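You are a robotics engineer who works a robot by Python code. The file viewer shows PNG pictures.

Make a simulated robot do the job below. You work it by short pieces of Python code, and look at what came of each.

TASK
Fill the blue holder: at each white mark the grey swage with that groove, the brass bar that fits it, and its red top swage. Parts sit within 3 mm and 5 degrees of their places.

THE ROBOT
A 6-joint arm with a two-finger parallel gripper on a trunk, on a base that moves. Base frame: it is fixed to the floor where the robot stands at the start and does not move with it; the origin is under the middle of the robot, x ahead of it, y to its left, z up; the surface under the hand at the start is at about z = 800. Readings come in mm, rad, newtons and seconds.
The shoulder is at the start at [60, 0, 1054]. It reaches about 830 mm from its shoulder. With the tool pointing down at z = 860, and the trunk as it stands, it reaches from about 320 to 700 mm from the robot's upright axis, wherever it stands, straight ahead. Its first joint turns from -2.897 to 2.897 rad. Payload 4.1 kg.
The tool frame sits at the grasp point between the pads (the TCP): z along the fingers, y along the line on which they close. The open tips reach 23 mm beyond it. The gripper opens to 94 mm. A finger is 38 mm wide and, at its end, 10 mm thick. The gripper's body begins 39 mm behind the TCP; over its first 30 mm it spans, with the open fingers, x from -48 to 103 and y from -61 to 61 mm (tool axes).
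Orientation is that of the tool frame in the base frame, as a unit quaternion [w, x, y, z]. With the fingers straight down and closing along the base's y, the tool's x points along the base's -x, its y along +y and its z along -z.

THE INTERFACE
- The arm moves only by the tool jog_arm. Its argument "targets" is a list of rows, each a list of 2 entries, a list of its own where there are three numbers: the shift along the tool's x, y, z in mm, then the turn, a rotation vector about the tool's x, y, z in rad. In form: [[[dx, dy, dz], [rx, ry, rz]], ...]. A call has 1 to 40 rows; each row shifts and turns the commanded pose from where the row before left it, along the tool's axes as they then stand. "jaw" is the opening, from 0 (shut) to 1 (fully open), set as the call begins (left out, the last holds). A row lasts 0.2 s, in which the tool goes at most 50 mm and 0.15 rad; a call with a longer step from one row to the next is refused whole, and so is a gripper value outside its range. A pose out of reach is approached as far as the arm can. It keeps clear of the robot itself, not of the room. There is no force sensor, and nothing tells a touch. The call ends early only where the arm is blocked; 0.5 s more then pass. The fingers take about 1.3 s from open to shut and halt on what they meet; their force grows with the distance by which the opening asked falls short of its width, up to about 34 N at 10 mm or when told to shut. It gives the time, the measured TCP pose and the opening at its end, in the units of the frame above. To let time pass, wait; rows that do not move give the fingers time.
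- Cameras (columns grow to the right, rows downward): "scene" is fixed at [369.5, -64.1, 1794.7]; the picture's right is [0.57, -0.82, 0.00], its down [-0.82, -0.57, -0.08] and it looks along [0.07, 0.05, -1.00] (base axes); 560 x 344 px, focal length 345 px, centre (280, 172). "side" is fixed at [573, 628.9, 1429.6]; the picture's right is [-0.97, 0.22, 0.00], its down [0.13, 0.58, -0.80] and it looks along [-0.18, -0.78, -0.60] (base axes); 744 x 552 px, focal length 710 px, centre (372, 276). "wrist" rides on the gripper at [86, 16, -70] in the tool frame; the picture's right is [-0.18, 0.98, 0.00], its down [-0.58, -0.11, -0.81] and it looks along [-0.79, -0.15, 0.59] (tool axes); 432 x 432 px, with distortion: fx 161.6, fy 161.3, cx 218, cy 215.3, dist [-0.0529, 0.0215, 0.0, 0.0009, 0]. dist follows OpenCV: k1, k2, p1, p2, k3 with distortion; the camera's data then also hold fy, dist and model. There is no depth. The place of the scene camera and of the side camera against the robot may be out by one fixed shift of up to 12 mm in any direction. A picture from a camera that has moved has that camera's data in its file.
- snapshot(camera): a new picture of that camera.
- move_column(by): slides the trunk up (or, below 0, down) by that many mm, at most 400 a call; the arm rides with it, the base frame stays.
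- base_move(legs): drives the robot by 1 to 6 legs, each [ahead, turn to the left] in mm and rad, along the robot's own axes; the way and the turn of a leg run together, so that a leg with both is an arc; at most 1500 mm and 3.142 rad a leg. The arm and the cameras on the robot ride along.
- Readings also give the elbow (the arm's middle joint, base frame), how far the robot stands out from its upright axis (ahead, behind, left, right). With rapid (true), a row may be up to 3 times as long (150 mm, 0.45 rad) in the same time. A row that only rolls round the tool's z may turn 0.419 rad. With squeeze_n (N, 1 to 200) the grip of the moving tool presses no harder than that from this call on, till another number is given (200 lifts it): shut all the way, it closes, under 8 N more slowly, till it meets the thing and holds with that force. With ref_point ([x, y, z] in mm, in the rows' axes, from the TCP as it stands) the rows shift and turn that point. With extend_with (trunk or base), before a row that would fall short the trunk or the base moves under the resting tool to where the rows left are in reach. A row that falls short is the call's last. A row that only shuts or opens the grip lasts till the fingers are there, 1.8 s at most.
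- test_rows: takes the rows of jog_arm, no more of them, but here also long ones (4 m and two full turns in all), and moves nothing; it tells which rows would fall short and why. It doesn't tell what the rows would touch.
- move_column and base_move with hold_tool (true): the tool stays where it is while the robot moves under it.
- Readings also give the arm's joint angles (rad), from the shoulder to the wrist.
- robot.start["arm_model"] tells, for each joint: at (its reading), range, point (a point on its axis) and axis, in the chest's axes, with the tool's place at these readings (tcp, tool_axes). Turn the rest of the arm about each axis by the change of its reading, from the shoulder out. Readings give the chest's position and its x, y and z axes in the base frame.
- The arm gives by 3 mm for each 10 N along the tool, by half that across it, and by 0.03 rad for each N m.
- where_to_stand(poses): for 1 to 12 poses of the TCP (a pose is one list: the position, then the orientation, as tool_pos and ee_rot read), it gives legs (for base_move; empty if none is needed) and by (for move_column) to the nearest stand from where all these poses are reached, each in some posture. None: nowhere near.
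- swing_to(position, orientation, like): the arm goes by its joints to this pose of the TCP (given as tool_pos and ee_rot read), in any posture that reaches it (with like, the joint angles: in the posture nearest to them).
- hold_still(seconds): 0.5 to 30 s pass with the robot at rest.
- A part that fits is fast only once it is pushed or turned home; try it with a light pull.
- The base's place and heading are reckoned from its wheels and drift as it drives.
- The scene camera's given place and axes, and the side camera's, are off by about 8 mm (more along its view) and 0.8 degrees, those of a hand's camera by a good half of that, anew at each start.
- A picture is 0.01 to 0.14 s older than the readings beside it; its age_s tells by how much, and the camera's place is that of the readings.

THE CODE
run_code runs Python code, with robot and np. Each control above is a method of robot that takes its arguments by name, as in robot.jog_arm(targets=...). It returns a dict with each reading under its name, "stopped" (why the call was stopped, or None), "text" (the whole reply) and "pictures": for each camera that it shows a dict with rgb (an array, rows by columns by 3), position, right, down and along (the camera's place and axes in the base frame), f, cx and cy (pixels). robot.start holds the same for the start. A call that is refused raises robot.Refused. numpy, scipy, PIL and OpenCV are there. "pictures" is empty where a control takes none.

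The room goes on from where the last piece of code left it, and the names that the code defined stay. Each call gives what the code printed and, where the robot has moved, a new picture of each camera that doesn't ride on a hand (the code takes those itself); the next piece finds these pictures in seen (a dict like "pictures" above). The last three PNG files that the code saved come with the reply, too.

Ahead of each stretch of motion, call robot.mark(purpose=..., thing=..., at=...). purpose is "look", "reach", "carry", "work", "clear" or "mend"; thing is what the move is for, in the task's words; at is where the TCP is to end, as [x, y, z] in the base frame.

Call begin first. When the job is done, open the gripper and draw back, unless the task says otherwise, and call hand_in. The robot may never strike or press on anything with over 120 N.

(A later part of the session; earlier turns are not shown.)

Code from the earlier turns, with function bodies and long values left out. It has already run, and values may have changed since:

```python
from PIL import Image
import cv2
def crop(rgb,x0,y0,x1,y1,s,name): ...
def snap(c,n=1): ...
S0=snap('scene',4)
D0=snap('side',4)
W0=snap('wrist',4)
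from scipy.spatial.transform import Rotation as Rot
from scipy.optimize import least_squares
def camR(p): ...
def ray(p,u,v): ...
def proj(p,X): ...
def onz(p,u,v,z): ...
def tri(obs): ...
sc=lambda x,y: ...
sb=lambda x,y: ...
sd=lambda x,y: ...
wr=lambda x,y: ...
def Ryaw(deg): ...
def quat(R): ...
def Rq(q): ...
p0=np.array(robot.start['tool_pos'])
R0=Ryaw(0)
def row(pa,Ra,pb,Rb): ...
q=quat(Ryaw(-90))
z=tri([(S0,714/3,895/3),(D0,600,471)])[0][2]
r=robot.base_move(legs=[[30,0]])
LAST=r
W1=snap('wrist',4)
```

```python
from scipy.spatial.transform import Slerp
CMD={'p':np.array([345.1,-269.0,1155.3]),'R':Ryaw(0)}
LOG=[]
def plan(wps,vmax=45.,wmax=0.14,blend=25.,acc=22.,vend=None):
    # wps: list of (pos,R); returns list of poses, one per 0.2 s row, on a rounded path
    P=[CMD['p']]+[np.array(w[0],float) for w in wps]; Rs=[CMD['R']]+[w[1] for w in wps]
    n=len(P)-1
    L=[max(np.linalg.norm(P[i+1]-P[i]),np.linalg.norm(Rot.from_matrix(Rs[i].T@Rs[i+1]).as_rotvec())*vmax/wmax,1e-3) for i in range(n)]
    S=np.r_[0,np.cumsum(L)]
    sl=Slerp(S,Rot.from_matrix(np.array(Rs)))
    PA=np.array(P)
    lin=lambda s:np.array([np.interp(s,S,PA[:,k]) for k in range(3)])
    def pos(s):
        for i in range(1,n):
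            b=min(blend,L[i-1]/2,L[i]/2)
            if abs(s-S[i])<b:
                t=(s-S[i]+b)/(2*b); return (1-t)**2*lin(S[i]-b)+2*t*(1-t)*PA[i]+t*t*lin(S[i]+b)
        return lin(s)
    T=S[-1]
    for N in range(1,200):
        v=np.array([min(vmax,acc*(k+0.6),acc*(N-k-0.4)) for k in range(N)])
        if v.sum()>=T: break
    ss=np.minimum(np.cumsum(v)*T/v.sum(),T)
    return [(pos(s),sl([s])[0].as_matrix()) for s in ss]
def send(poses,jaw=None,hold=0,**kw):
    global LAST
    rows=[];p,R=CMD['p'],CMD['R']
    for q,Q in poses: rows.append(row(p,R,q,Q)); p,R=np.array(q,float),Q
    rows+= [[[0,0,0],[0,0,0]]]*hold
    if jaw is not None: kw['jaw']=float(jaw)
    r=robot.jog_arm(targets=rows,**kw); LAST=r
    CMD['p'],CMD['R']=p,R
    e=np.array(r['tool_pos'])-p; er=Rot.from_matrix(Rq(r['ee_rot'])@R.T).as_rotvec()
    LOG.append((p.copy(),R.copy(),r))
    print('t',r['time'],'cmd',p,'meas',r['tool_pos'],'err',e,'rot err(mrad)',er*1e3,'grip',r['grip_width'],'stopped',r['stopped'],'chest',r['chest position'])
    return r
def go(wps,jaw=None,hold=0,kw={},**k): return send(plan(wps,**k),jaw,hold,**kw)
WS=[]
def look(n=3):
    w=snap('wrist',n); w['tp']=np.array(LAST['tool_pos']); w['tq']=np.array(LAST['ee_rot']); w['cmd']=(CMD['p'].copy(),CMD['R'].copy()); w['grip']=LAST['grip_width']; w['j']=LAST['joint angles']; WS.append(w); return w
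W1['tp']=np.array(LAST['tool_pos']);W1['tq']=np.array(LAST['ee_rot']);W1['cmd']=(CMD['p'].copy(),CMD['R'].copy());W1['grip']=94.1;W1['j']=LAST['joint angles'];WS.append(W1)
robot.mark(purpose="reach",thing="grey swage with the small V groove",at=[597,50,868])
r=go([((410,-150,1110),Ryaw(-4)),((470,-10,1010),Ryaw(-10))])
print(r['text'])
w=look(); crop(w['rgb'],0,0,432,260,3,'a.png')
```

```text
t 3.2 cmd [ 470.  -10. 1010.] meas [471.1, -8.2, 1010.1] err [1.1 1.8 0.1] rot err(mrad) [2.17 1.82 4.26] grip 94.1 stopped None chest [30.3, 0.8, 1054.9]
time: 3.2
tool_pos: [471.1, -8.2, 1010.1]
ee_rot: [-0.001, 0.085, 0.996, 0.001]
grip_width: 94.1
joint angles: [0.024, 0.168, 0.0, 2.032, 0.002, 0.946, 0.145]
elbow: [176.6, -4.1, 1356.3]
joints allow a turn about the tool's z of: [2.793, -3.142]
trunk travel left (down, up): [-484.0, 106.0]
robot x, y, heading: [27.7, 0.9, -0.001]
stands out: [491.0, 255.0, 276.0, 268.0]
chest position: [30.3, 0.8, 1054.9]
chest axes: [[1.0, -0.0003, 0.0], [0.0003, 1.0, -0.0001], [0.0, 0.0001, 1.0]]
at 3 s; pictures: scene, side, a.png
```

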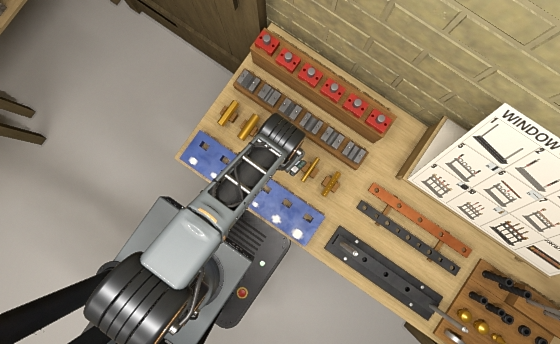

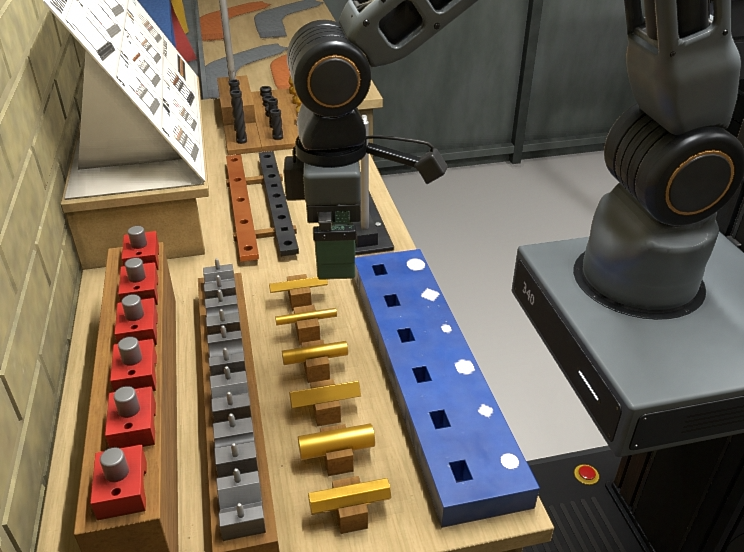

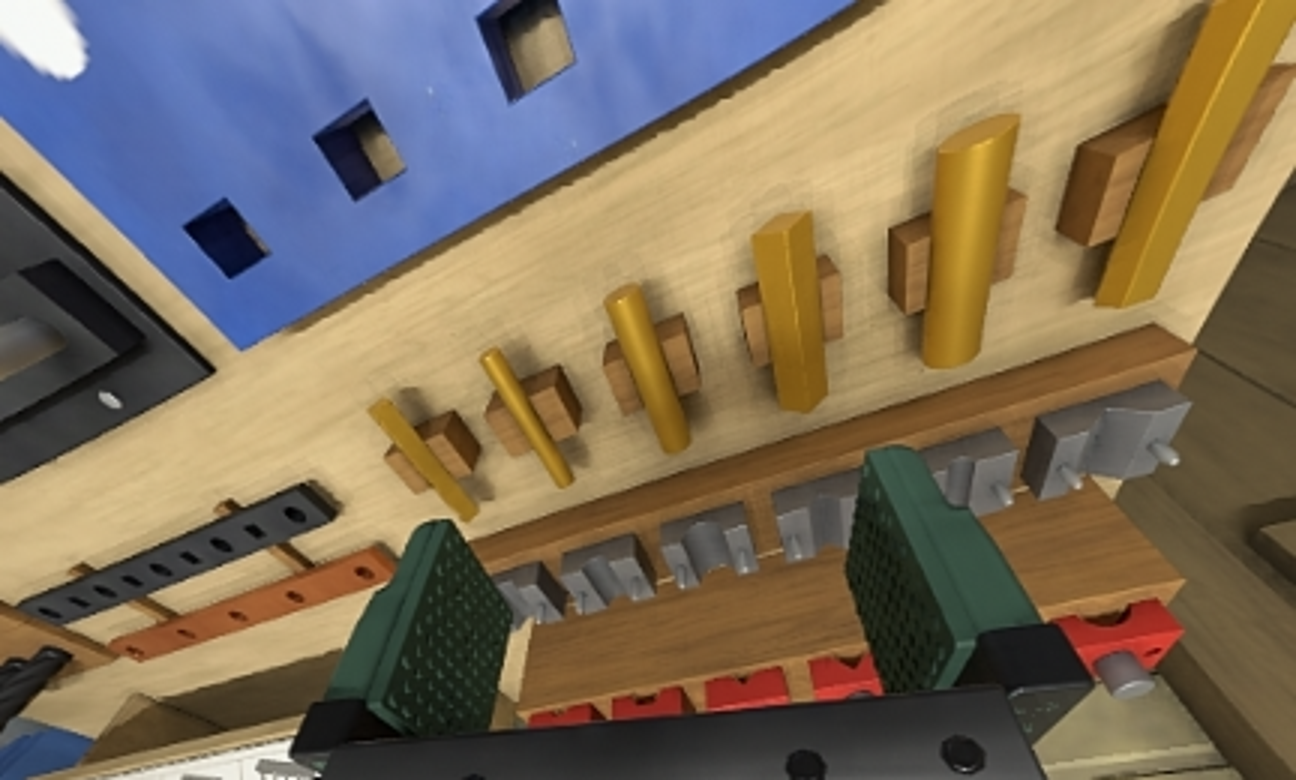

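```python
crop(w['rgb'],160,185,400,245,6,'c.png')
r=go([((540,25,975),Ryaw(-52))])
w=look(); crop(w['rgb'],0,0,432,260,3,'a.png')
r=go([((594,48,930),Ryaw(-90))],jaw=0.72)
w=look(); crop(w['rgb'],0,0,432,260,3,'b.png')
```

```text
t 5.3 cmd [540.  25. 975.] meas [541.3, 26.2, 976.0] err [1.3 1.2 1. ] rot err(mrad) [-3.59  1.75 -0.95] grip 94.1 stopped None chest [30.4, 0.8, 1054.9]
t 7.1 cmd [594.  48. 930.] meas [596.1, 49.0, 929.7] err [ 2.1  1.  -0.3] rot err(mrad) [ 4.24  1.41 -0.  ] grip 67.8 stopped None chest [30.3, 0.9, 1054.9]
at 7 s; pictures: scene, side, c.png, a.png, b.png
```

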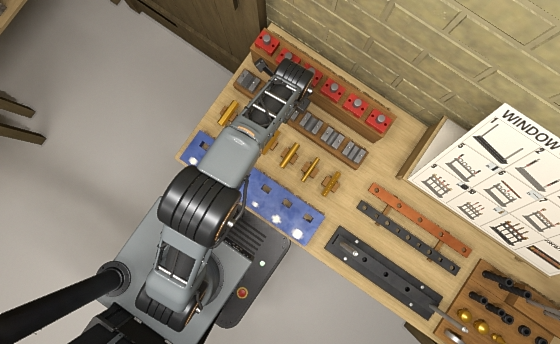

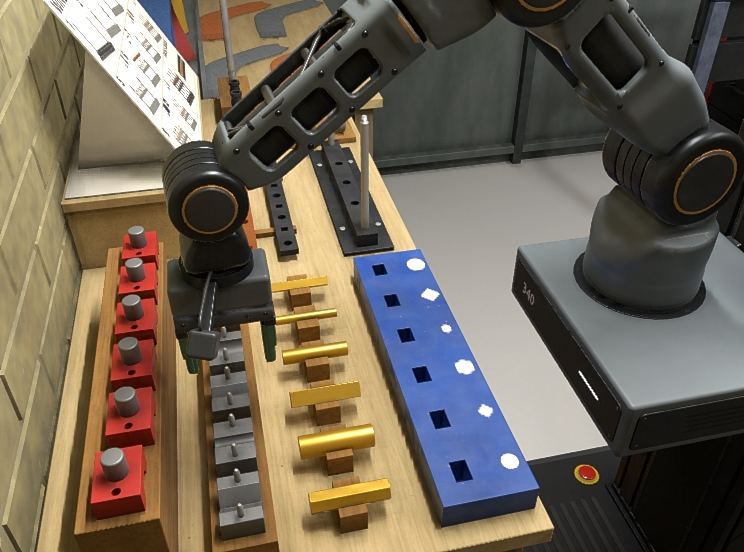

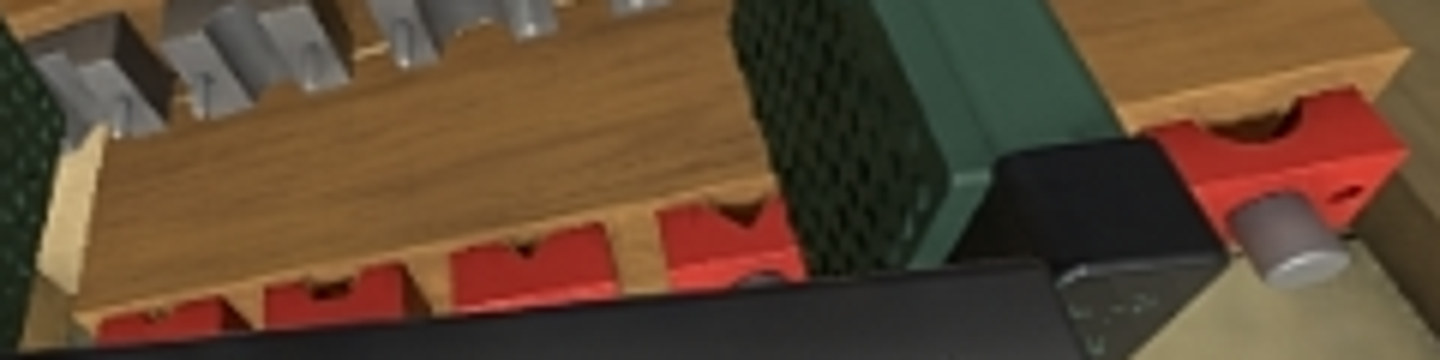

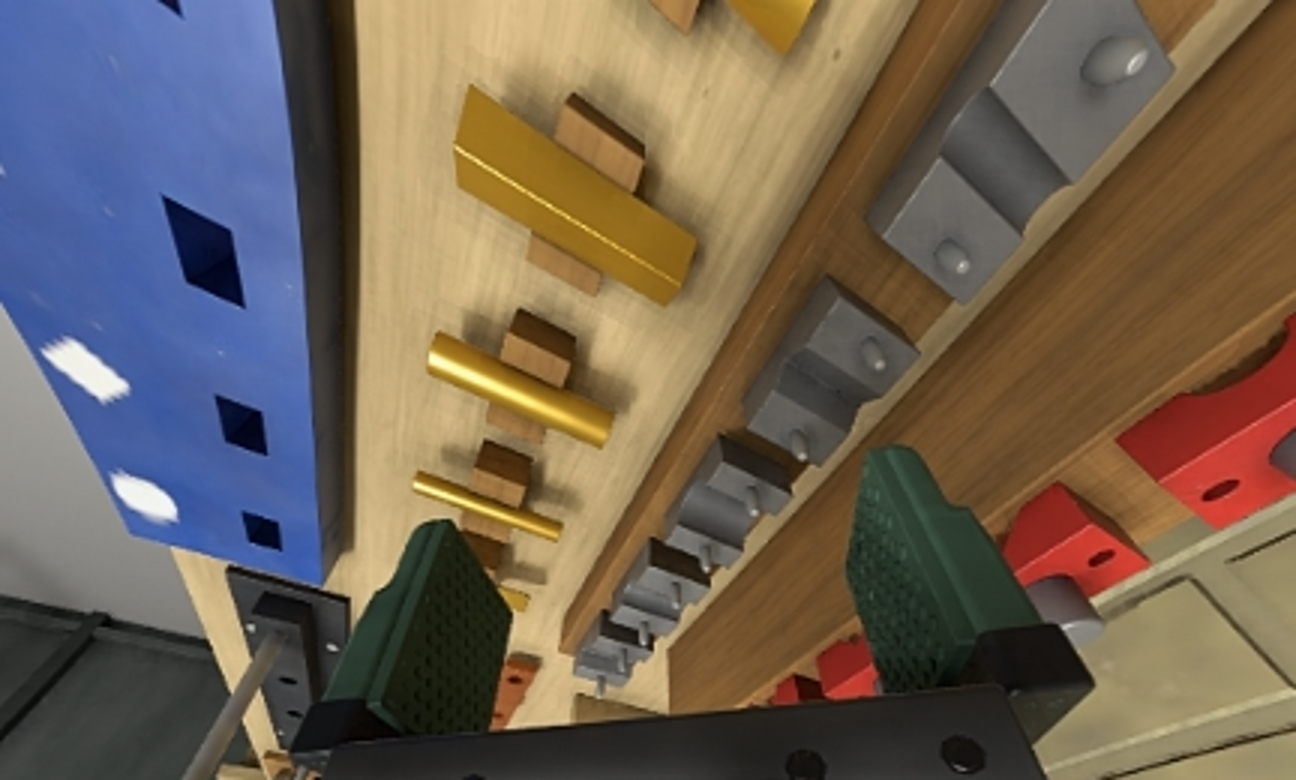

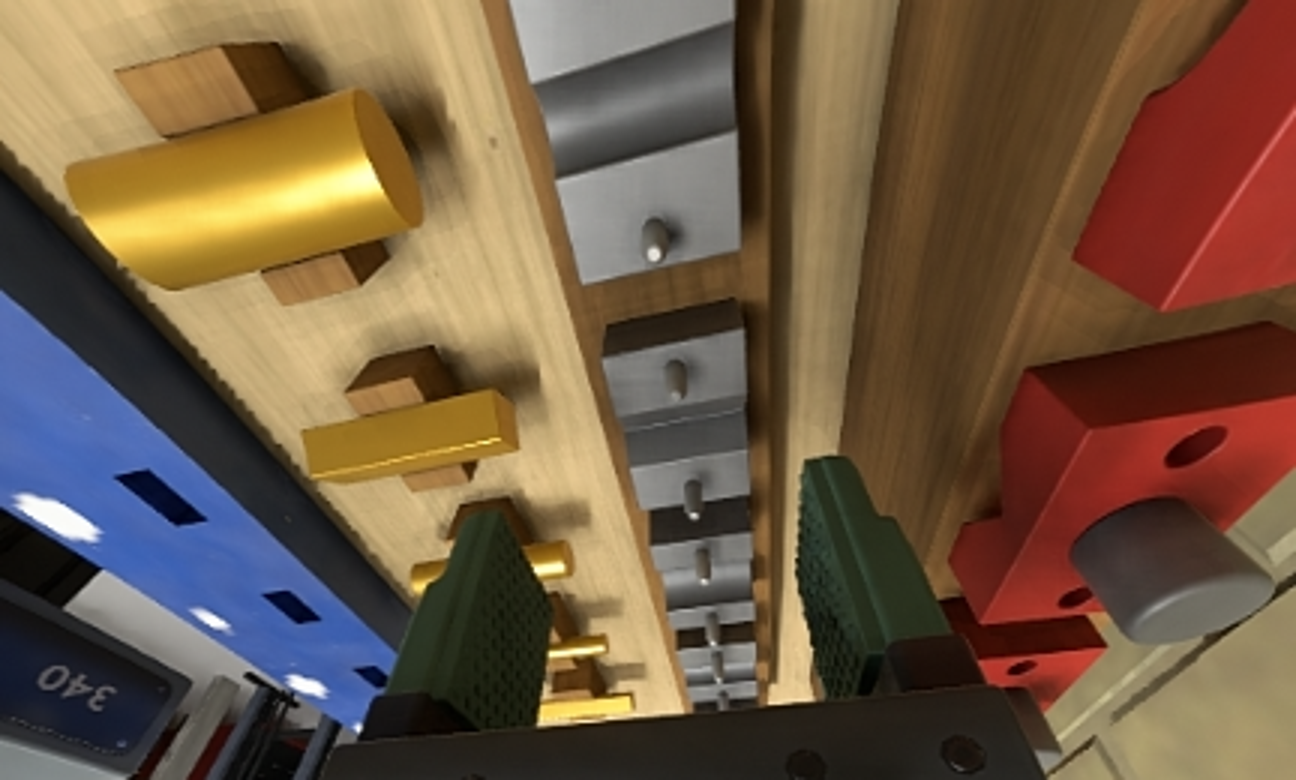

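```python
W0['tp']=np.array(robot.start['tool_pos']);W0['tq']=np.array(robot.start['ee_rot'])
VIEWS={'S':S0,'D':D0,'W0':W0,'W1':WS[0],'A':WS[1],'B':WS[2],'C':WS[3]}
# nominal hand-eye
for k in ['W0','W1','A','B','C']:
    w=VIEWS[k]; R=Rq(w['tq']); print(k,R.T@(w['position']-w['tp']),(R.T@camR(w)).T.round(4).tolist())
obs=[]
def add(v,name,xy,f=None):
    if f is None: u,vv=xy[0]/3-.5,xy[1]/3-.5
    else: _,u,vv=f(*xy)
    obs.append((v,name,u,vv))
for i,(a,b) in enumerate(zip([(198,654),(300,724),(402,797),(505,869),(610,941),(715,1015)],[(824,944),(739,737),(668,557),(604,401),(549,262),(498,138)])): add('S',f'H{i}',a,sc); add('D',f'H{i}',b,sd)
for i,(a,b) in enumerate(zip([(141,731),(244,802),(347,874),(450,946),(556,1020),(662,1094)],[(1019,904),(923,703),(839,527),(766,374),(701,238),(643,118)])): add('S',f'M{i}',a,sc); add('D',f'M{i}',b,sd)
for i,(a,b) in enumerate(zip([(509,114),(616,202),(731,282),(847,358),(964,437),(1081,516)],[(170,968),(220,716),(233,514),(245,341),(256,191),(265,63)])): add('S',f'K{i}',a,sc); add('D',f'K{i}',b,sb)
for n,a,b in zip(['c++','c-+','c+-','c--'],[(175,577),(75,716),(800,1010),(700,1152)],[(752,1089),(1137,1013),(394,93),(660,57)]): add('S',n,a,sc); add('D',n,b,sd)
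for i,b in enumerate([(680,1155),(666,1016),(656,916),(645,796),(637,710),(627,607),(621,534),(611,444),(606,378),(598,301),(594,242),(587,176)]): add('D',f'P{i//2}'+'+-'[i%2],b,sb)
# note: side picture lists the near (+y) pin first
def ctr(c):
    c=np.array(c,float); a=np.cross(np.r_[c[0],1],np.r_[c[2],1]); b=np.cross(np.r_[c[1],1],np.r_[c[3],1]); x=np.cross(a,b); return x[:2]/x[2]
for n,xy in [('H5',(817,307)),('H4',(923,287)),('H3',(1037,263)),('H2',(1162,234)),('c+-',(767,360)),('c--',(764,190)),('M5',(824,212)),('M4',(946,183)),('M3',(1084,147))]: add('W0',n,xy)
for n,xy in [('H5',ctr([(183,227),(224,197),(270,254),(232,278)])),('H4',ctr([(313,137),(367,98),(406,169),(354,201)])),('c+-',(243,350)),('P0+',(1172,457)),('P0-',(1075,482)),('P2-',(797,553)),('P3+',(747,567)),('P3-',(683,583)),('P4+',(637,594)),('P4-',(583,609)),('rr+',(1184,581)),('rr-',(517,712)),('K0',(1133,687))]: add('A',n,xy)
for n,xy in [('H3',ctr([(162,194),(232,231),(245,307),(186,281)])),('H4',ctr([(215,395),(261,413),(270,456),(224,443)])),('H5',ctr([(242,512),(278,522),(282,550),(247,543)])),('c+-',(322,585)),('c--',(130,533)),('P1+',(1133,60)),('P1-',(959,264)),('P2+',(880,364)),('P2-',(803,456)),('P3+',(754,513)),('P3-',(706,569)),('P4+',(676,607)),('P4-',(644,641))]: add('B',n,xy)
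for n,xy in [('P1-',(655,254)),('P2+',(678,394)),('P2-',(695,515)),('P3+',(704,579)),('H2',ctr([(114,476),(148,468),(207,520),(176,526)])),('H3',ctr([(261,594),(287,590),(321,620),(297,624)]))]: add('C',n,xy)
add('S','rr+',(427,163),sc);add('D','rr+',(362,1216),sb);add('S','rr-',(1090,605),sc);add('D','rr-',(373,110),sb)
names=sorted({o[1] for o in obs})
X0=np.array([tri([(VIEWS[o[0]],o[2],o[3]) for o in obs if o[1]==n])[0] if sum(o[1]==n for o in obs)>1 else onz(D0,*[o[2:] for o in obs if o[1]==n][0],877) for n in names])
def corr(p,d,he=None):
    q={k:v for k,v in p.items()}; R=camR(p); U,_,Vt=np.linalg.svd(R); R=U@Vt; pos=np.array(p['position'],float)
    if he is not None:
        pos=pos+R@he[:3]; R=R@Rot.from_rotvec(he[3:]*1e-3).as_matrix()
    pos=pos+d[:3]; R=Rot.from_rotvec(d[3:]*1e-3).as_matrix()@R
    q['position']=pos;q['right'],q['down'],q['along']=R.T; return q
vk=list(VIEWS)
def unpack(x):
    he=x[:6]; C={k:corr(VIEWS[k],x[6+6*i:12+6*i],he if 'dist' in VIEWS[k] else None) for i,k in enumerate(vk)}
    return he,C,x[6+6*len(vk):].reshape(-1,3)
def res(x):
    he,C,X=unpack(x); r=[]
    for v,n,u,vv in obs: r+=list((proj(C[v],X[names.index(n)])[0]-[u,vv])/0.5)
    r+=list(he/[3,3,3,6,6,6])
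    for i,k in enumerate(vk): r+=list(x[6+6*i:12+6*i]/([10,10,10,12,12,12] if k in 'SD' else [1.5,1.5,.5,2,2,2] if k=='W0' else [.5,.5,.5,1.5,1.5,1.5]))
    r+=list((X-X0).ravel()/100)
    return np.array(r)
s=least_squares(res,np.r_[np.zeros(6+6*len(vk)),X0.ravel()],loss='soft_l1'); he,CC,X=unpack(s.x); XP=s.x.copy()
print('he',he)
for i,k in enumerate(vk): print(k,s.x[6+6*i:12+6*i])
for n,x in zip(names,X): print(n,x,[ (o[0],(proj(CC[o[0]],x)[0]-o[2:]).round(1).tolist()) for o in obs if o[1]==n])
```

```text
W0 [ 87.27  16.07 -69.1 ] [[-0.1868, 0.9824, 0.0007], [-0.582, -0.11, -0.8057], [-0.7915, -0.1509, 0.5922]]
W1 [ 86.27  16.67 -70.3 ] [[-0.1863, 0.9824, 0.0014], [-0.58, -0.1088, -0.8074], [-0.7931, -0.1513, 0.5901]]
A [ 87.32  16.7  -70.18] [[-0.1837, 0.983, -0.0001], [-0.5818, -0.1087, -0.806], [-0.7923, -0.148, 0.5919]]
B [ 85.31  15.9  -69.81] [[-0.1861, 0.9826, -0.0006], [-0.5809, -0.1105, -0.8065], [-0.7925, -0.1497, 0.5912]]
C [ 83.99  15.5  -69.17] [[-0.1828, 0.9831, 0.0001], [-0.5809, -0.108, -0.8068], [-0.7932, -0.1476, 0.5908]]
he [-4.23  0.73  0.93 -2.66  2.5   6.42]
S [ 2.46 -9.1   7.94 -1.54 -1.63 -3.68]
D [ 2.5  -5.6  -4.96  4.85  3.33 -2.95]
W0 [ 0.25  0.47  0.05  0.42 -0.23  0.53]
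W1 [ 0. -0. -0.  0. -0.  0.]
A [-0.03 -0.16  0.37 -0.54 -0.5  -2.25]
B [ 0.18  0.13 -0.32  0.61  0.01  0.73]
C [-0.19  0.01 -0.08  0.03 -0.13  0.26]
H0 [379.48 192.73 828.63] [('S', [-0.1, 0.1]), ('D', [-0.1, -0.0])]
H1 [379.96 121.51 829.29] [('S', [-0.1, 0.1]), ('D', [-0.0, -0.0])]
H2 [379.51  49.95 829.63] [('S', [0.0, -0.1]), ('D', [-0.1, -0.1]), ('W0', [0.1, -0.2]), ('C', [0.1, -0.1])]
H3 [379.52 -21.34 829.67] [('S', [0.1, -0.2]), ('D', [0.0, -0.2]), ('W0', [-0.2, 0.1]), ('B', [-0.1, -0.3]), ('C', [0.2, -0.0])]
H4 [379.46 -93.34 829.36] [('S', [0.2, 0.1]), ('D', [-0.3, -0.1]), ('W0', [-0.1, -0.1]), ('A', [0.2, -0.2]), ('B', [-0.1, 0.0])]
H5 [ 379.41 -164.99  829.39] [('S', [0.2, -0.1]), ('D', [-0.0, 0.0]), ('W0', [0.1, 0.2]), ('A', [-0.0, -0.2]), ('B', [0.1, 0.1])]
K0 [699.75 194.46 941.53] [('S', [-0.0, -0.0]), ('D', [-0.1, -0.1]), ('A', [0.1, -0.4])]
K1 [692.51 122.01 942.06] [('S', [0.0, -0.0]), ('D', [0.0, 0.0])]
K2 [692.61  49.6  940.99] [('S', [0.3, -0.4]), ('D', [0.1, 0.0])]
K3 [692.42 -21.71 941.09] [('S', [0.1, -0.1]), ('D', [0.0, 0.0])]
K4 [692.11 -93.79 940.7 ] [('S', [0.0, -0.0]), ('D', [0.0, 0.0])]
K5 [ 692.11 -165.49  939.55] [('S', [-0.0, 0.0]), ('D', [-0.0, -0.0])]
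M0 [326.21 192.87 829.85] [('S', [0.2, -0.1]), ('D', [0.1, -0.0])]
M1 [326.19 121.54 829.91] [('S', [0.0, -0.0]), ('D', [0.0, -0.0])]
M2 [326.27  50.1  830.44] [('S', [0.1, -0.0]), ('D', [0.0, -0.0])]
M3 [326.38 -21.08 830.57] [('S', [0.2, -0.0]), ('D', [-0.1, 0.0]), ('W0', [0.1, -0.1])]
M4 [325.94 -93.38 830.  ] [('S', [0.1, 0.1]), ('D', [-0.0, 0.0]), ('W0', [0.1, 0.0])]
M5 [ 325.89 -164.86  829.78] [('S', [-0.0, -0.0]), ('D', [0.1, 0.0]), ('W0', [-0.0, 0.1])]
P0+ [601.5  212.32 869.78] [('D', [0.2, 0.1]), ('A', [-0.1, 0.4])]
P0- [601.68 171.94 869.23] [('D', [0.2, 0.1]), ('A', [-0.1, 0.3])]
P1+ [601.81 141.57 870.29] [('D', [0.0, 0.0]), ('B', [0.0, 0.0])]
P1- [601.57 100.99 869.83] [('D', [0.2, 0.2]), ('B', [0.1, 0.7]), ('C', [-0.2, -0.1])]
P2+ [601.94  69.93 870.33] [('D', [-0.3, 0.0]), ('B', [-0.0, -0.2]), ('C', [-0.1, 0.1])]
P2- [601.67  29.27 869.83] [('D', [-0.0, 0.1]), ('A', [0.3, 0.6]), ('B', [-0.7, -0.1]), ('C', [0.0, -0.1])]
P3+ [601.32  -1.63 869.75] [('D', [-0.0, -0.0]), ('A', [-0.3, 0.3]), ('B', [0.1, -0.8]), ('C', [0.0, 0.1])]
P3- [601.52 -42.25 869.52] [('D', [0.1, 0.0]), ('A', [-0.3, 0.5]), ('B', [0.1, -0.2])]
P4+ [601.15 -73.11 870.25] [('D', [0.1, -0.0]), ('A', [-0.2, 0.9]), ('B', [0.0, -0.7])]
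P4- [ 601.09 -112.27  869.57] [('D', [0.3, 0.5]), ('A', [-0.3, 0.4]), ('B', [0.2, 0.3])]
P5+ [ 600.71 -141.25  872.57] [('D', [-0.0, -0.0])]
P5- [ 600.89 -179.73  872.23] [('D', [-0.0, -0.0])]
c++ [410.1  229.17 827.28] [('S', [0.5, -0.3]), ('D', [0.2, 0.0])]
c+- [ 409.2  -201.04  828.98] [('S', [-0.2, -0.5]), ('D', [0.2, -0.1]), ('W0', [-0.2, -0.1]), ('A', [-0.0, -0.2]), ('B', [0.4, 0.2])]
c-+ [309.7  230.18 828.32] [('S', [-0.6, 0.3]), ('D', [-0.2, 0.0])]
c-- [ 308.9  -201.45  828.99] [('S', [-0.2, 1.0]), ('D', [0.1, 0.1]), ('W0', [0.1, 0.2]), ('B', [0.1, 0.1])]
rr+ [668.23 230.52 894.7 ] [('A', [0.1, -2.1]), ('S', [-0.5, 0.2]), ('D', [-0.4, -0.2])]
rr- [ 667.49 -202.26  894.32] [('A', [0.2, -0.2]), ('S', [-0.3, 1.5]), ('D', [-0.3, -0.2])]
at 7 s; pictures: none, as the robot has not moved
```

```python
def T(*a):
    o=[]
    for v,xy in a:
        f={'S':sc,'Db':sb,'Dd':sd}.get(v)
        if f: _,u,vv=f(*xy); o.append((CC[v[0]],u,vv))
        else: o.append((CC[v],xy[0]/3-.5,xy[1]/3-.5))
    return tri(o)
print('G2 top -x+y',T(('C',(603,357)),('B',(806,345)),('Db',(720,762))))
print('G2 top +x+y',T(('C',(745,329)),('B',(920,351)),('Db',(568,787))))
print('G2 top -x-y',T(('C',(650,511)),('B',(747,428)),('Db',(704,626))))
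print('G2 top +x-y',T(('C',(750,494)),('B',(819,466)),('Db',(560,648))))
print('G2 bot -x+y',T(('C',(606,326)),('B',(828,274))))
print('G1 top -x-y',T(('C',(582,287)),('B',(882,237))),T(('C',(741,248)),('B',(963,305))))
print('R2 top -x+y',T(('C',(1086,429)),('Db',(331,632))),'bot',T(('C',(1026,368)),('Db',(343,700))))
print('R1 top -x-y',T(('C',(1164,310)),('Db',(327,688))))
print('R2 top -x-y',T(('C',(982,624)),('Db',(334,497))))
print('R0 top',[onz(CC['D'],*sb(*xy)[1:],917) for xy in [(103,953),(290,922),(283,1124),(84,1157)]])
print('R1 top',[onz(CC['D'],*sb(*xy)[1:],917) for xy in [(157,710),(327,688),(322,853),(142,881)]])
print('B2 ridge',T(('B',(455,146)),('Dd',(416,585)),('A',(788,228))),T(('B',(669,305)),('Dd',(138,631)),('A',(808,413))))
print('table corner',T(('S',(48,712)),('Dd',(1195,1165))))
print('holder bottom',T(('B',(340,553)),('W0',(763,352))))
print('grey rack',T(('S',(955,770)),('Db',(684,233))),T(('S',(1018,685)),('Db',(513,254))),T(('A',(1194,352)),('Db',(830,1305))))
# rectified marks
def rect(p,x0,x1,y0,y1,z,s):
    xs=np.arange(x1,x0,-1/s); ys=np.arange(y1,y0,-1/s); Y,Xg=np.meshgrid(ys,xs)
    uv=proj(p,np.c_[Xg.ravel(),Y.ravel(),np.full(Xg.size,z)]).astype(np.float32)
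    return np.clip(cv2.remap(p['rgb'].astype(np.float32),uv[:,0].reshape(Xg.shape),uv[:,1].reshape(Xg.shape),cv2.INTER_CUBIC),0,255).astype(np.uint8)
im=np.vstack([rect(CC[k],305,350,-195,225,829.8,3.5) for k in ['D','S','W0','W1']]); Image.fromarray(im).save('a.png')
im=np.vstack([np.hstack([rect(CC[k],306,346,y-20,y+20,829.8,6) for y in 192.9-71.55*np.arange(6)]) for k in ['D','S','W0']]); Image.fromarray(im).save('b.png')
```

```text
G2 top -x+y (array([582.7 ,  64.87, 842.59]), [7.3, 8.9, 1.8])
G2 top +x+y (array([622.12,  76.62, 852.91]), [0.7, 0.5, 0.4])
G2 top -x-y (array([583.27,  20.7 , 851.03]), [1.8, 0.7, 1.8])
G2 top +x-y (array([621.84,  22.23, 852.85]), [0.9, 0.4, 0.9])
G2 bot -x+y (array([582.13,  77.23, 833.95]), [0.0, 0.0])
G1 top -x-y (array([581.75,  94.51, 855.76]), [0.2, 0.2]) (array([621.58,  94.51, 854.7 ]), [0.1, 0.1])
R2 top -x+y (array([671.92,  76.81, 921.51]), [0.2, 0.2]) bot (array([673.4 ,  75.84, 896.82]), [0.3, 0.3])
R1 top -x-y (array([673.31,  94.26, 920.31]), [1.0, 1.0])
R2 top -x-y (array([671.43,  25.98, 923.08]), [0.9, 0.9])
R0 top [array([720.78, 165.18, 917.  ]), array([680.33, 165.43, 917.  ]), array([680.36, 220.76, 917.  ]), array([720.51, 219.89, 917.  ])]
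R1 top [array([713.69,  90.47, 917.  ]), array([673.36,  92.04, 917.  ]), array([673.64, 146.18, 917.  ]), array([713.68, 145.59, 917.  ])]
B2 ridge (array([455.84,  50.55, 835.72]), [0.7, 0.2, 0.6]) (array([535.98,  46.74, 834.82]), [4.7, 2.5, 2.8])
table corner (array([300.92, 254.36, 795.96]), [1.3, 1.3])
holder bottom (array([ 411.98, -198.73,  802.1 ]), [2.8, 2.8])
grey rack (array([ 570.8 , -199.02,  829.43]), [0.8, 0.8]) (array([ 630.87, -201.53,  828.51]), [0.2, 0.2]) (array([573.68, 231.03, 829.96]), [1.0, 1.0])
at 7 s; pictures: a.png, b.png
```

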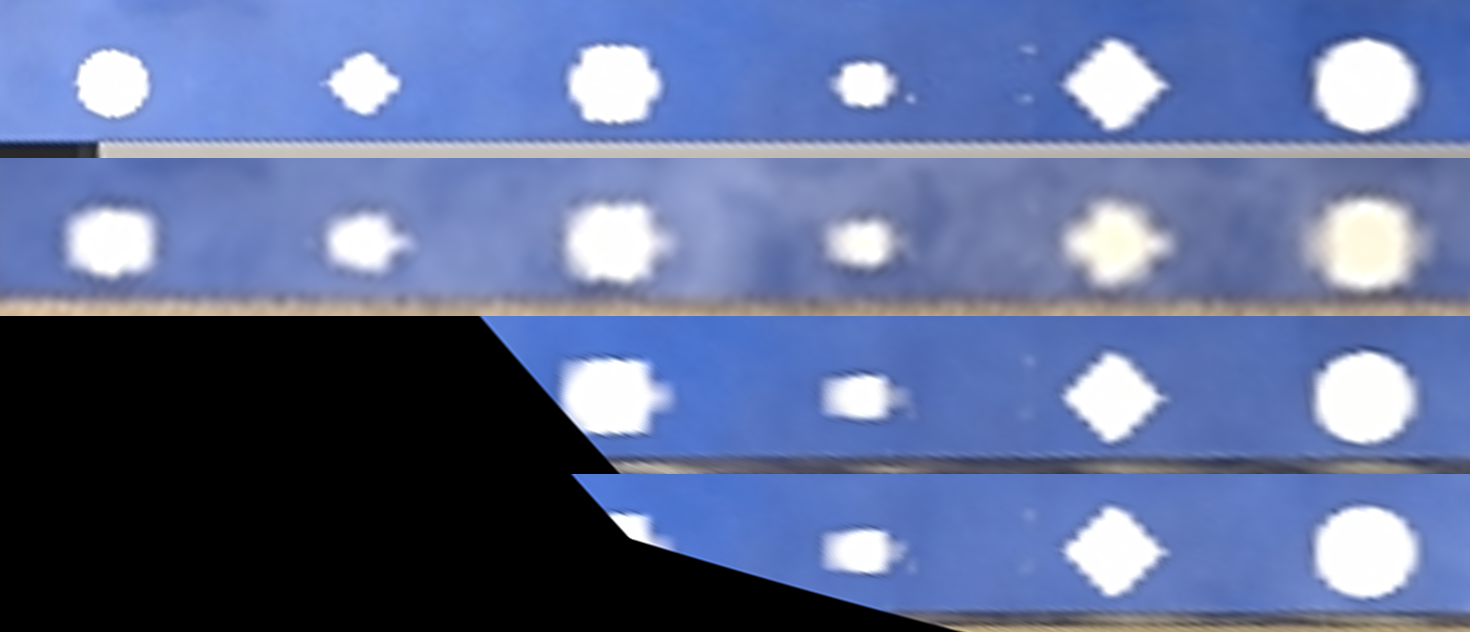

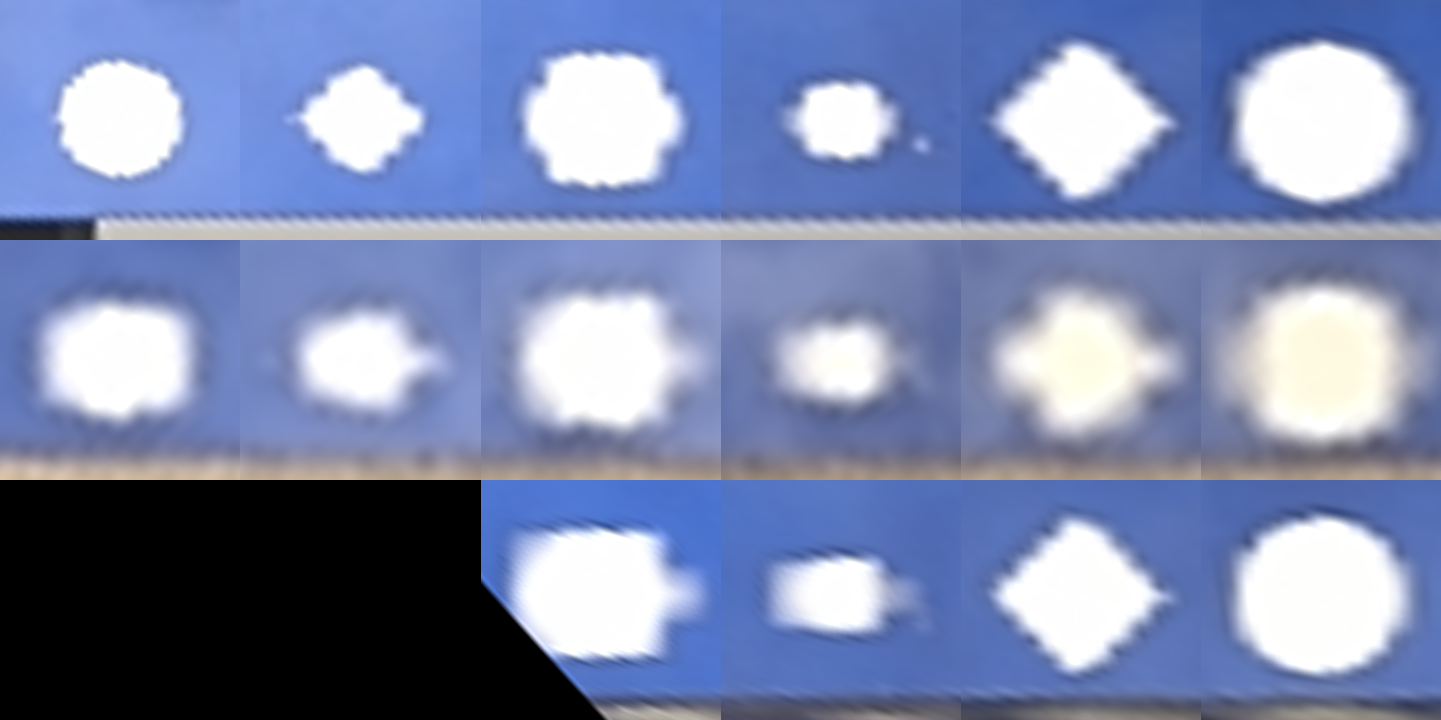

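```python
from scipy.ndimage import map_coordinates, gaussian_filter
from PIL import ImageDraw
Yn=192.9-71.55*np.arange(6)
GK=['Vl','Rs','Vs','Rl','Rm','Hx']; BK=['Hx','Rl','Vl','Rm','Rs','Vs']; RK=['Rl','Rm','Vl','Vs','Hx','Rs']; HK=['Rm','Vs','Hx','Rs','Vl','Rl']
PAR={'hx':379.5,'hy':14.,'hpsi':0.,'hz':829.6,'pitch':71.55,'hs':19.,'hf':70.3,'hb':29.8,'hl':215.4,'tz':794.6,
 'gl':40.,'gw':55.,'gt':25.,'grz':829.6,'pin':20.,'pinr':3.,'pinh':15.5,'rt':26.,'rrz':894.6,'rl':40.,'rw':55.,'kr':11.,'kh':21.,'rhr':4.,
 'grx0':571.,'grx1':631.,'rrx0':667.8,'rrx1':736.,'rry0':-201.5,'rry1':230.,'bl':80.,
 'wVl':13.,'wVs':9.5,'wRl':13.,'wRm':9.5,'wRs':6.5,'wHx':12.,'bVl':12.5,'bVs':9.,'bRl':12.5,'bRm':9.,'bRs':6.,'bHx':11.5}
for i in range(6):
    PAR.update({f'G{i}x':601.6,f'G{i}y':Yn[i]-.3,f'G{i}p':0.,f'R{i}x':692.4,f'R{i}y':Yn[i],f'R{i}p':0.,f'B{i}x':495.,f'B{i}y':Yn[i],f'B{i}z':823.,f'B{i}p':0.})
PAR['R0x']=699.7;PAR['R0y']=194.
def half(kind,w):  # lower half profile from +w to -w, with a sharp flag
    if kind[0]=='V': return [(w,0),(0,-w),(-w,0)],[1,1,1]
    if kind[0]=='H': return [(w,0),(w/2,-w*.866),(-w/2,-w*.866),(-w,0)],[1]*4
    a=np.linspace(0,np.pi,17); return list(zip(w*np.cos(a),-w*np.sin(a))),[1]+[0]*15+[1]
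class Mesh:
    def __init__(s,topo): s.V=[];s.n=0;s.E=[];s.T=[];s.topo=topo
    def prism(s,name,poly,sharp,a0,a1,axis,R,o,c=None,solid=True,ends=(0,1),longs=True,sc1=1.):
        poly=np.asarray(poly,float);n=len(poly); c=poly.mean(0) if c is None else np.array(c,float)
        Q=np.vstack([poly,c]); Q1=c+(Q-c)*sc1
        f=(lambda Q,a:np.c_[np.full(n+1,a),Q]) if axis=='x' else (lambda Q,a:np.c_[Q,np.full(n+1,a)])
        s.V.append(np.vstack([f(Q,a0),f(Q1,a1)])@R.T+o); b=s.n; m=n+1; s.n+=2*m
        if not s.topo: return
        for i in range(n):
            j=(i+1)%n
            for e in ends: s.E.append((b+e*m+i,b+e*m+j,name,None))
            if longs: s.E.append((b+i,b+m+i,name,None if sharp[i] else (b+(i-1)%n,b+j)))
            if solid: s.T+=[(b+i,b+j,b+m+j),(b+i,b+m+j,b+m+i),(b+i,b+j,b+n),(b+m+i,b+m+j,b+m+n)]
def Rz(m): c,s_=np.cos(m*1e-3),np.sin(m*1e-3); return np.array([[c,-s_,0],[s_,c,0],[0,0,1.]])
AN=np.linspace(0,2*np.pi,24,endpoint=False); CIR=np.c_[np.cos(AN),np.sin(AN)]
def rc(x0,x1,y0,y1): return [(x0,y0),(x1,y0),(x1,y1),(x0,y1)]
I3=np.eye(3)
def m_grey(M,P,name,kind,R,o):  # o: centre of the underside
    w=P['gw']/2;t=P['gt']; h,sh=half(kind,P['w'+kind])
    M.prism(name,[(-w,0),(w,0),(w,t)]+[(y,t+z) for y,z in h]+[(-w,t)],[1,1,1]+sh+[1],-P['gl']/2,P['gl']/2,'x',R,o,c=(0,1))
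    for sg in(1,-1): M.prism(name+'pin',CIR*P['pinr']+[0,sg*P['pin']],[0]*24,t+2,t+P['pinh']-5,'z',R,o,ends=())
def m_red(M,P,name,kind,R,o):
    w=P['rw']/2;t=P['rt']; h,sh=half(kind,P['w'+kind])
    M.prism(name,[(-w,t),(w,t),(w,0)]+[(y,-z) for y,z in h]+[(-w,0)],[1,1,1]+sh+[1],-P['rl']/2,P['rl']/2,'x',R,o,c=(0,t-1))
    M.prism(name+'k',CIR*P['kr'],[0]*24,t,t+P['kh'],'z',R,o,ends=(0,))
    for sg in(1,-1): M.prism(name+'h',CIR*P['rhr']+[0,sg*P['pin']],[0]*24,t,t-1,'z',R,o,ends=(0,),longs=False,solid=False)
def m_bar(M,P,name,kind,R,o):
    w=P['b'+kind]
    if kind[0]=='V': poly=[(w,0),(0,w),(-w,0),(0,-w)];sh=[1]*4
    elif kind[0]=='H': poly=CIR[::4]*w;sh=[1]*6
    else: poly=CIR*w;sh=[0]*24
    M.prism(name,poly,sh,-P['bl']/2,P['bl']/2,'x',R,o)
def holepos(P,i): return np.array([P['hx'],P['hy'],P['hz']])+Rz(P['hpsi'])@[0,(2.5-i)*P['pitch'],0]
def m_static(M,P):
    R=Rz(P['hpsi']);o=np.array([P['hx'],P['hy'],0])
    M.prism('hold',rc(-P['hf'],P['hb'],-P['hl'],P['hl']),[1]*4,P['tz'],P['hz'],'z',R,o,ends=(1,))
    s_=P['hs']/2
    for i in range(6): M.prism(f'hole{i}',rc(-s_,s_,-s_,s_),[1]*4,0.01,-1,'z',R,holepos(P,i),ends=(0,),longs=False,solid=False)
    o=np.array([0,P['hy'],0]); o2=o-R@o+np.array([P['hx'],0,0])-R@[P['hx'],0,0]
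    M.prism('grack',rc(P['grx0'],P['grx1'],P['rry0'],P['rry1']),[1]*4,P['tz'],P['grz']-.01,'z',R,o2,ends=(1,))
    M.prism('rrack',rc(P['rrx0'],P['rrx1'],P['rry0'],P['rry1']),[1]*4,P['tz'],P['rrz']-.01,'z',R,o2,ends=(1,))
    for i in range(6): M.prism('cradle',rc(-14,14,-21,21),[1]*4,P['tz'],819,'z',I3,np.array([496,Yn[i],0]),ends=(),longs=False)
def scene0(P,topo=False):
    M=Mesh(topo); m_static(M,P)
    for i in range(6):
        m_grey(M,P,f'G{i}',GK[i],Rz(P[f'G{i}p']),np.array([P[f'G{i}x'],P[f'G{i}y'],P['grz']]))
        m_red(M,P,f'R{i}',RK[i],Rz(P[f'R{i}p']),np.array([P[f'R{i}x'],P[f'R{i}y'],P['rrz']]))
        m_bar(M,P,f'B{i}',BK[i],Rz(P[f'B{i}p']),np.array([P[f'B{i}x'],P[f'B{i}y'],P[f'B{i}z']]))
    M.V=np.vstack(M.V); return M
def hidden(o,X,TV,eps=0.6):
    out=np.zeros(len(X),bool); a=TV[:,0];e1=TV[:,1]-a;e2=TV[:,2]-a; s_=o-a
    nrm=np.cross(e1,e2); A=np.cross(e2,s_); Q=np.cross(s_,e1); tn=(e2*Q).sum(1)
    D=X-o; L=np.linalg.norm(D,axis=1); D=D/L[:,None]
    for k in range(0,len(X),500):
        d=D[k:k+500]; det=-(d@nrm.T); det[np.abs(det)<1e-9]=1e-9
        u=(d@A.T)/det; v=(d@Q.T)/det; t=tn/det
        out[k:k+500]=((u>=0)&(v>=0)&(u+v<=1)&(t>0)&(t<L[k:k+500,None]-eps)).any(1)
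    return out
def fingertris(w):
    M=Mesh(True); R=Rq(w['tq']); g=w.get('grip',94.1)/2
    for sg in(1,-1):
        M.prism('f',rc(-21,21,sg*(g-1.5),sg*(g+12)),[1]*4,-39,24.5,'z',R,w['tp'])
        M.prism('f',rc(-21,21,sg*(g-1.5),sg*(g+17)),[1]*4,-39,4,'z',R,w['tp'])
        M.prism('f',rc(-25,26,sg*(g-1.5),sg*(g+19)),[1]*4,-45,-30,'z',R,w['tp'])
    return np.vstack(M.V)[np.array(M.T)]
def samples(cam,M,step=1.5,skip=()):
    V=M.V;o=cam['position'];rows=[]
    cz=(V-o)@cam['along']; UV=proj(cam,V)
    for ei,(i,j,name,sm) in enumerate(M.E):
        if name in skip: continue
        if sm is not None:
            n=np.cross(V[j]-V[i],V[i]-o)
            if np.dot(n,V[sm[0]]-V[i])*np.dot(n,V[sm[1]]-V[i])<=0: continue
        mid=(V[i]+V[j])/2; Lm=np.linalg.norm(V[i]-V[j]); px=Lm*cam['f']/max(np.linalg.norm(mid-o),60)
        n=max(1,int(px/step))
        for t in (np.arange(n)+.5)/n:
            if px>8 and min(t,1-t)*px<1.5: continue
            rows.append((i,j,t,ei))
    A=np.array(rows);i,j,t=A[:,0].astype(int),A[:,1].astype(int),A[:,2:3]; X=V[i]*(1-t)+V[j]*t
    c=(X-o)@camR(cam); uv=proj(cam,X); H,W=cam['rgb'].shape[:2]
    ok=(c[:,2]>10)&(np.hypot(c[:,0],c[:,1])<2.3*c[:,2])&(uv[:,0]>4)&(uv[:,0]<W-5)&(uv[:,1]>4)&(uv[:,1]<H-5)
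    TV=V[np.array(M.T)]
    if 'dist' in cam:
        ok&=uv[:,1]<248.3-(uv[:,0]-107)*0.0835-4; TV=np.vstack([TV,fingertris(cam)])
    A,X,uv,i,j=A[ok],X[ok],uv[ok],i[ok],j[ok]
    ok=~hidden(o,X,TV); A,X,uv,i,j=A[ok],X[ok],uv[ok],i[ok],j[ok]
    d=V[j]-V[i]; d/=np.linalg.norm(d,axis=1)[:,None]; tg=proj(cam,X+d*.1)-uv; tg/=np.linalg.norm(tg,axis=1)[:,None]+1e-12
    return A,uv,tg
def overlay(cam,M,name,box=None,s=3,skip=()):
    A,uv,tg=samples(cam,M,skip=skip); H,W=cam['rgb'].shape[:2]; x0,y0,x1,y1=box or (0,0,W,260 if 'dist' in cam else H)
    im=Image.fromarray(np.clip(cam['rgb'],0,255).astype(np.uint8)[y0:y1,x0:x1]); im=im.resize((im.width*s,im.height*s),Image.BICUBIC); dr=ImageDraw.Draw(im)
    for u,v in (uv+.5-[x0,y0])*s: dr.rectangle([u-.7,v-.7,u+.7,v+.7],fill=(0,255,0))
    if name: im.save(name)
    return im
M=scene0(PAR,True)
for k,n in zip('ABC','abc'): overlay(CC[k],M,n+'.png')
```

```text
at 7 s; pictures: a.png, b.png, c.png
```

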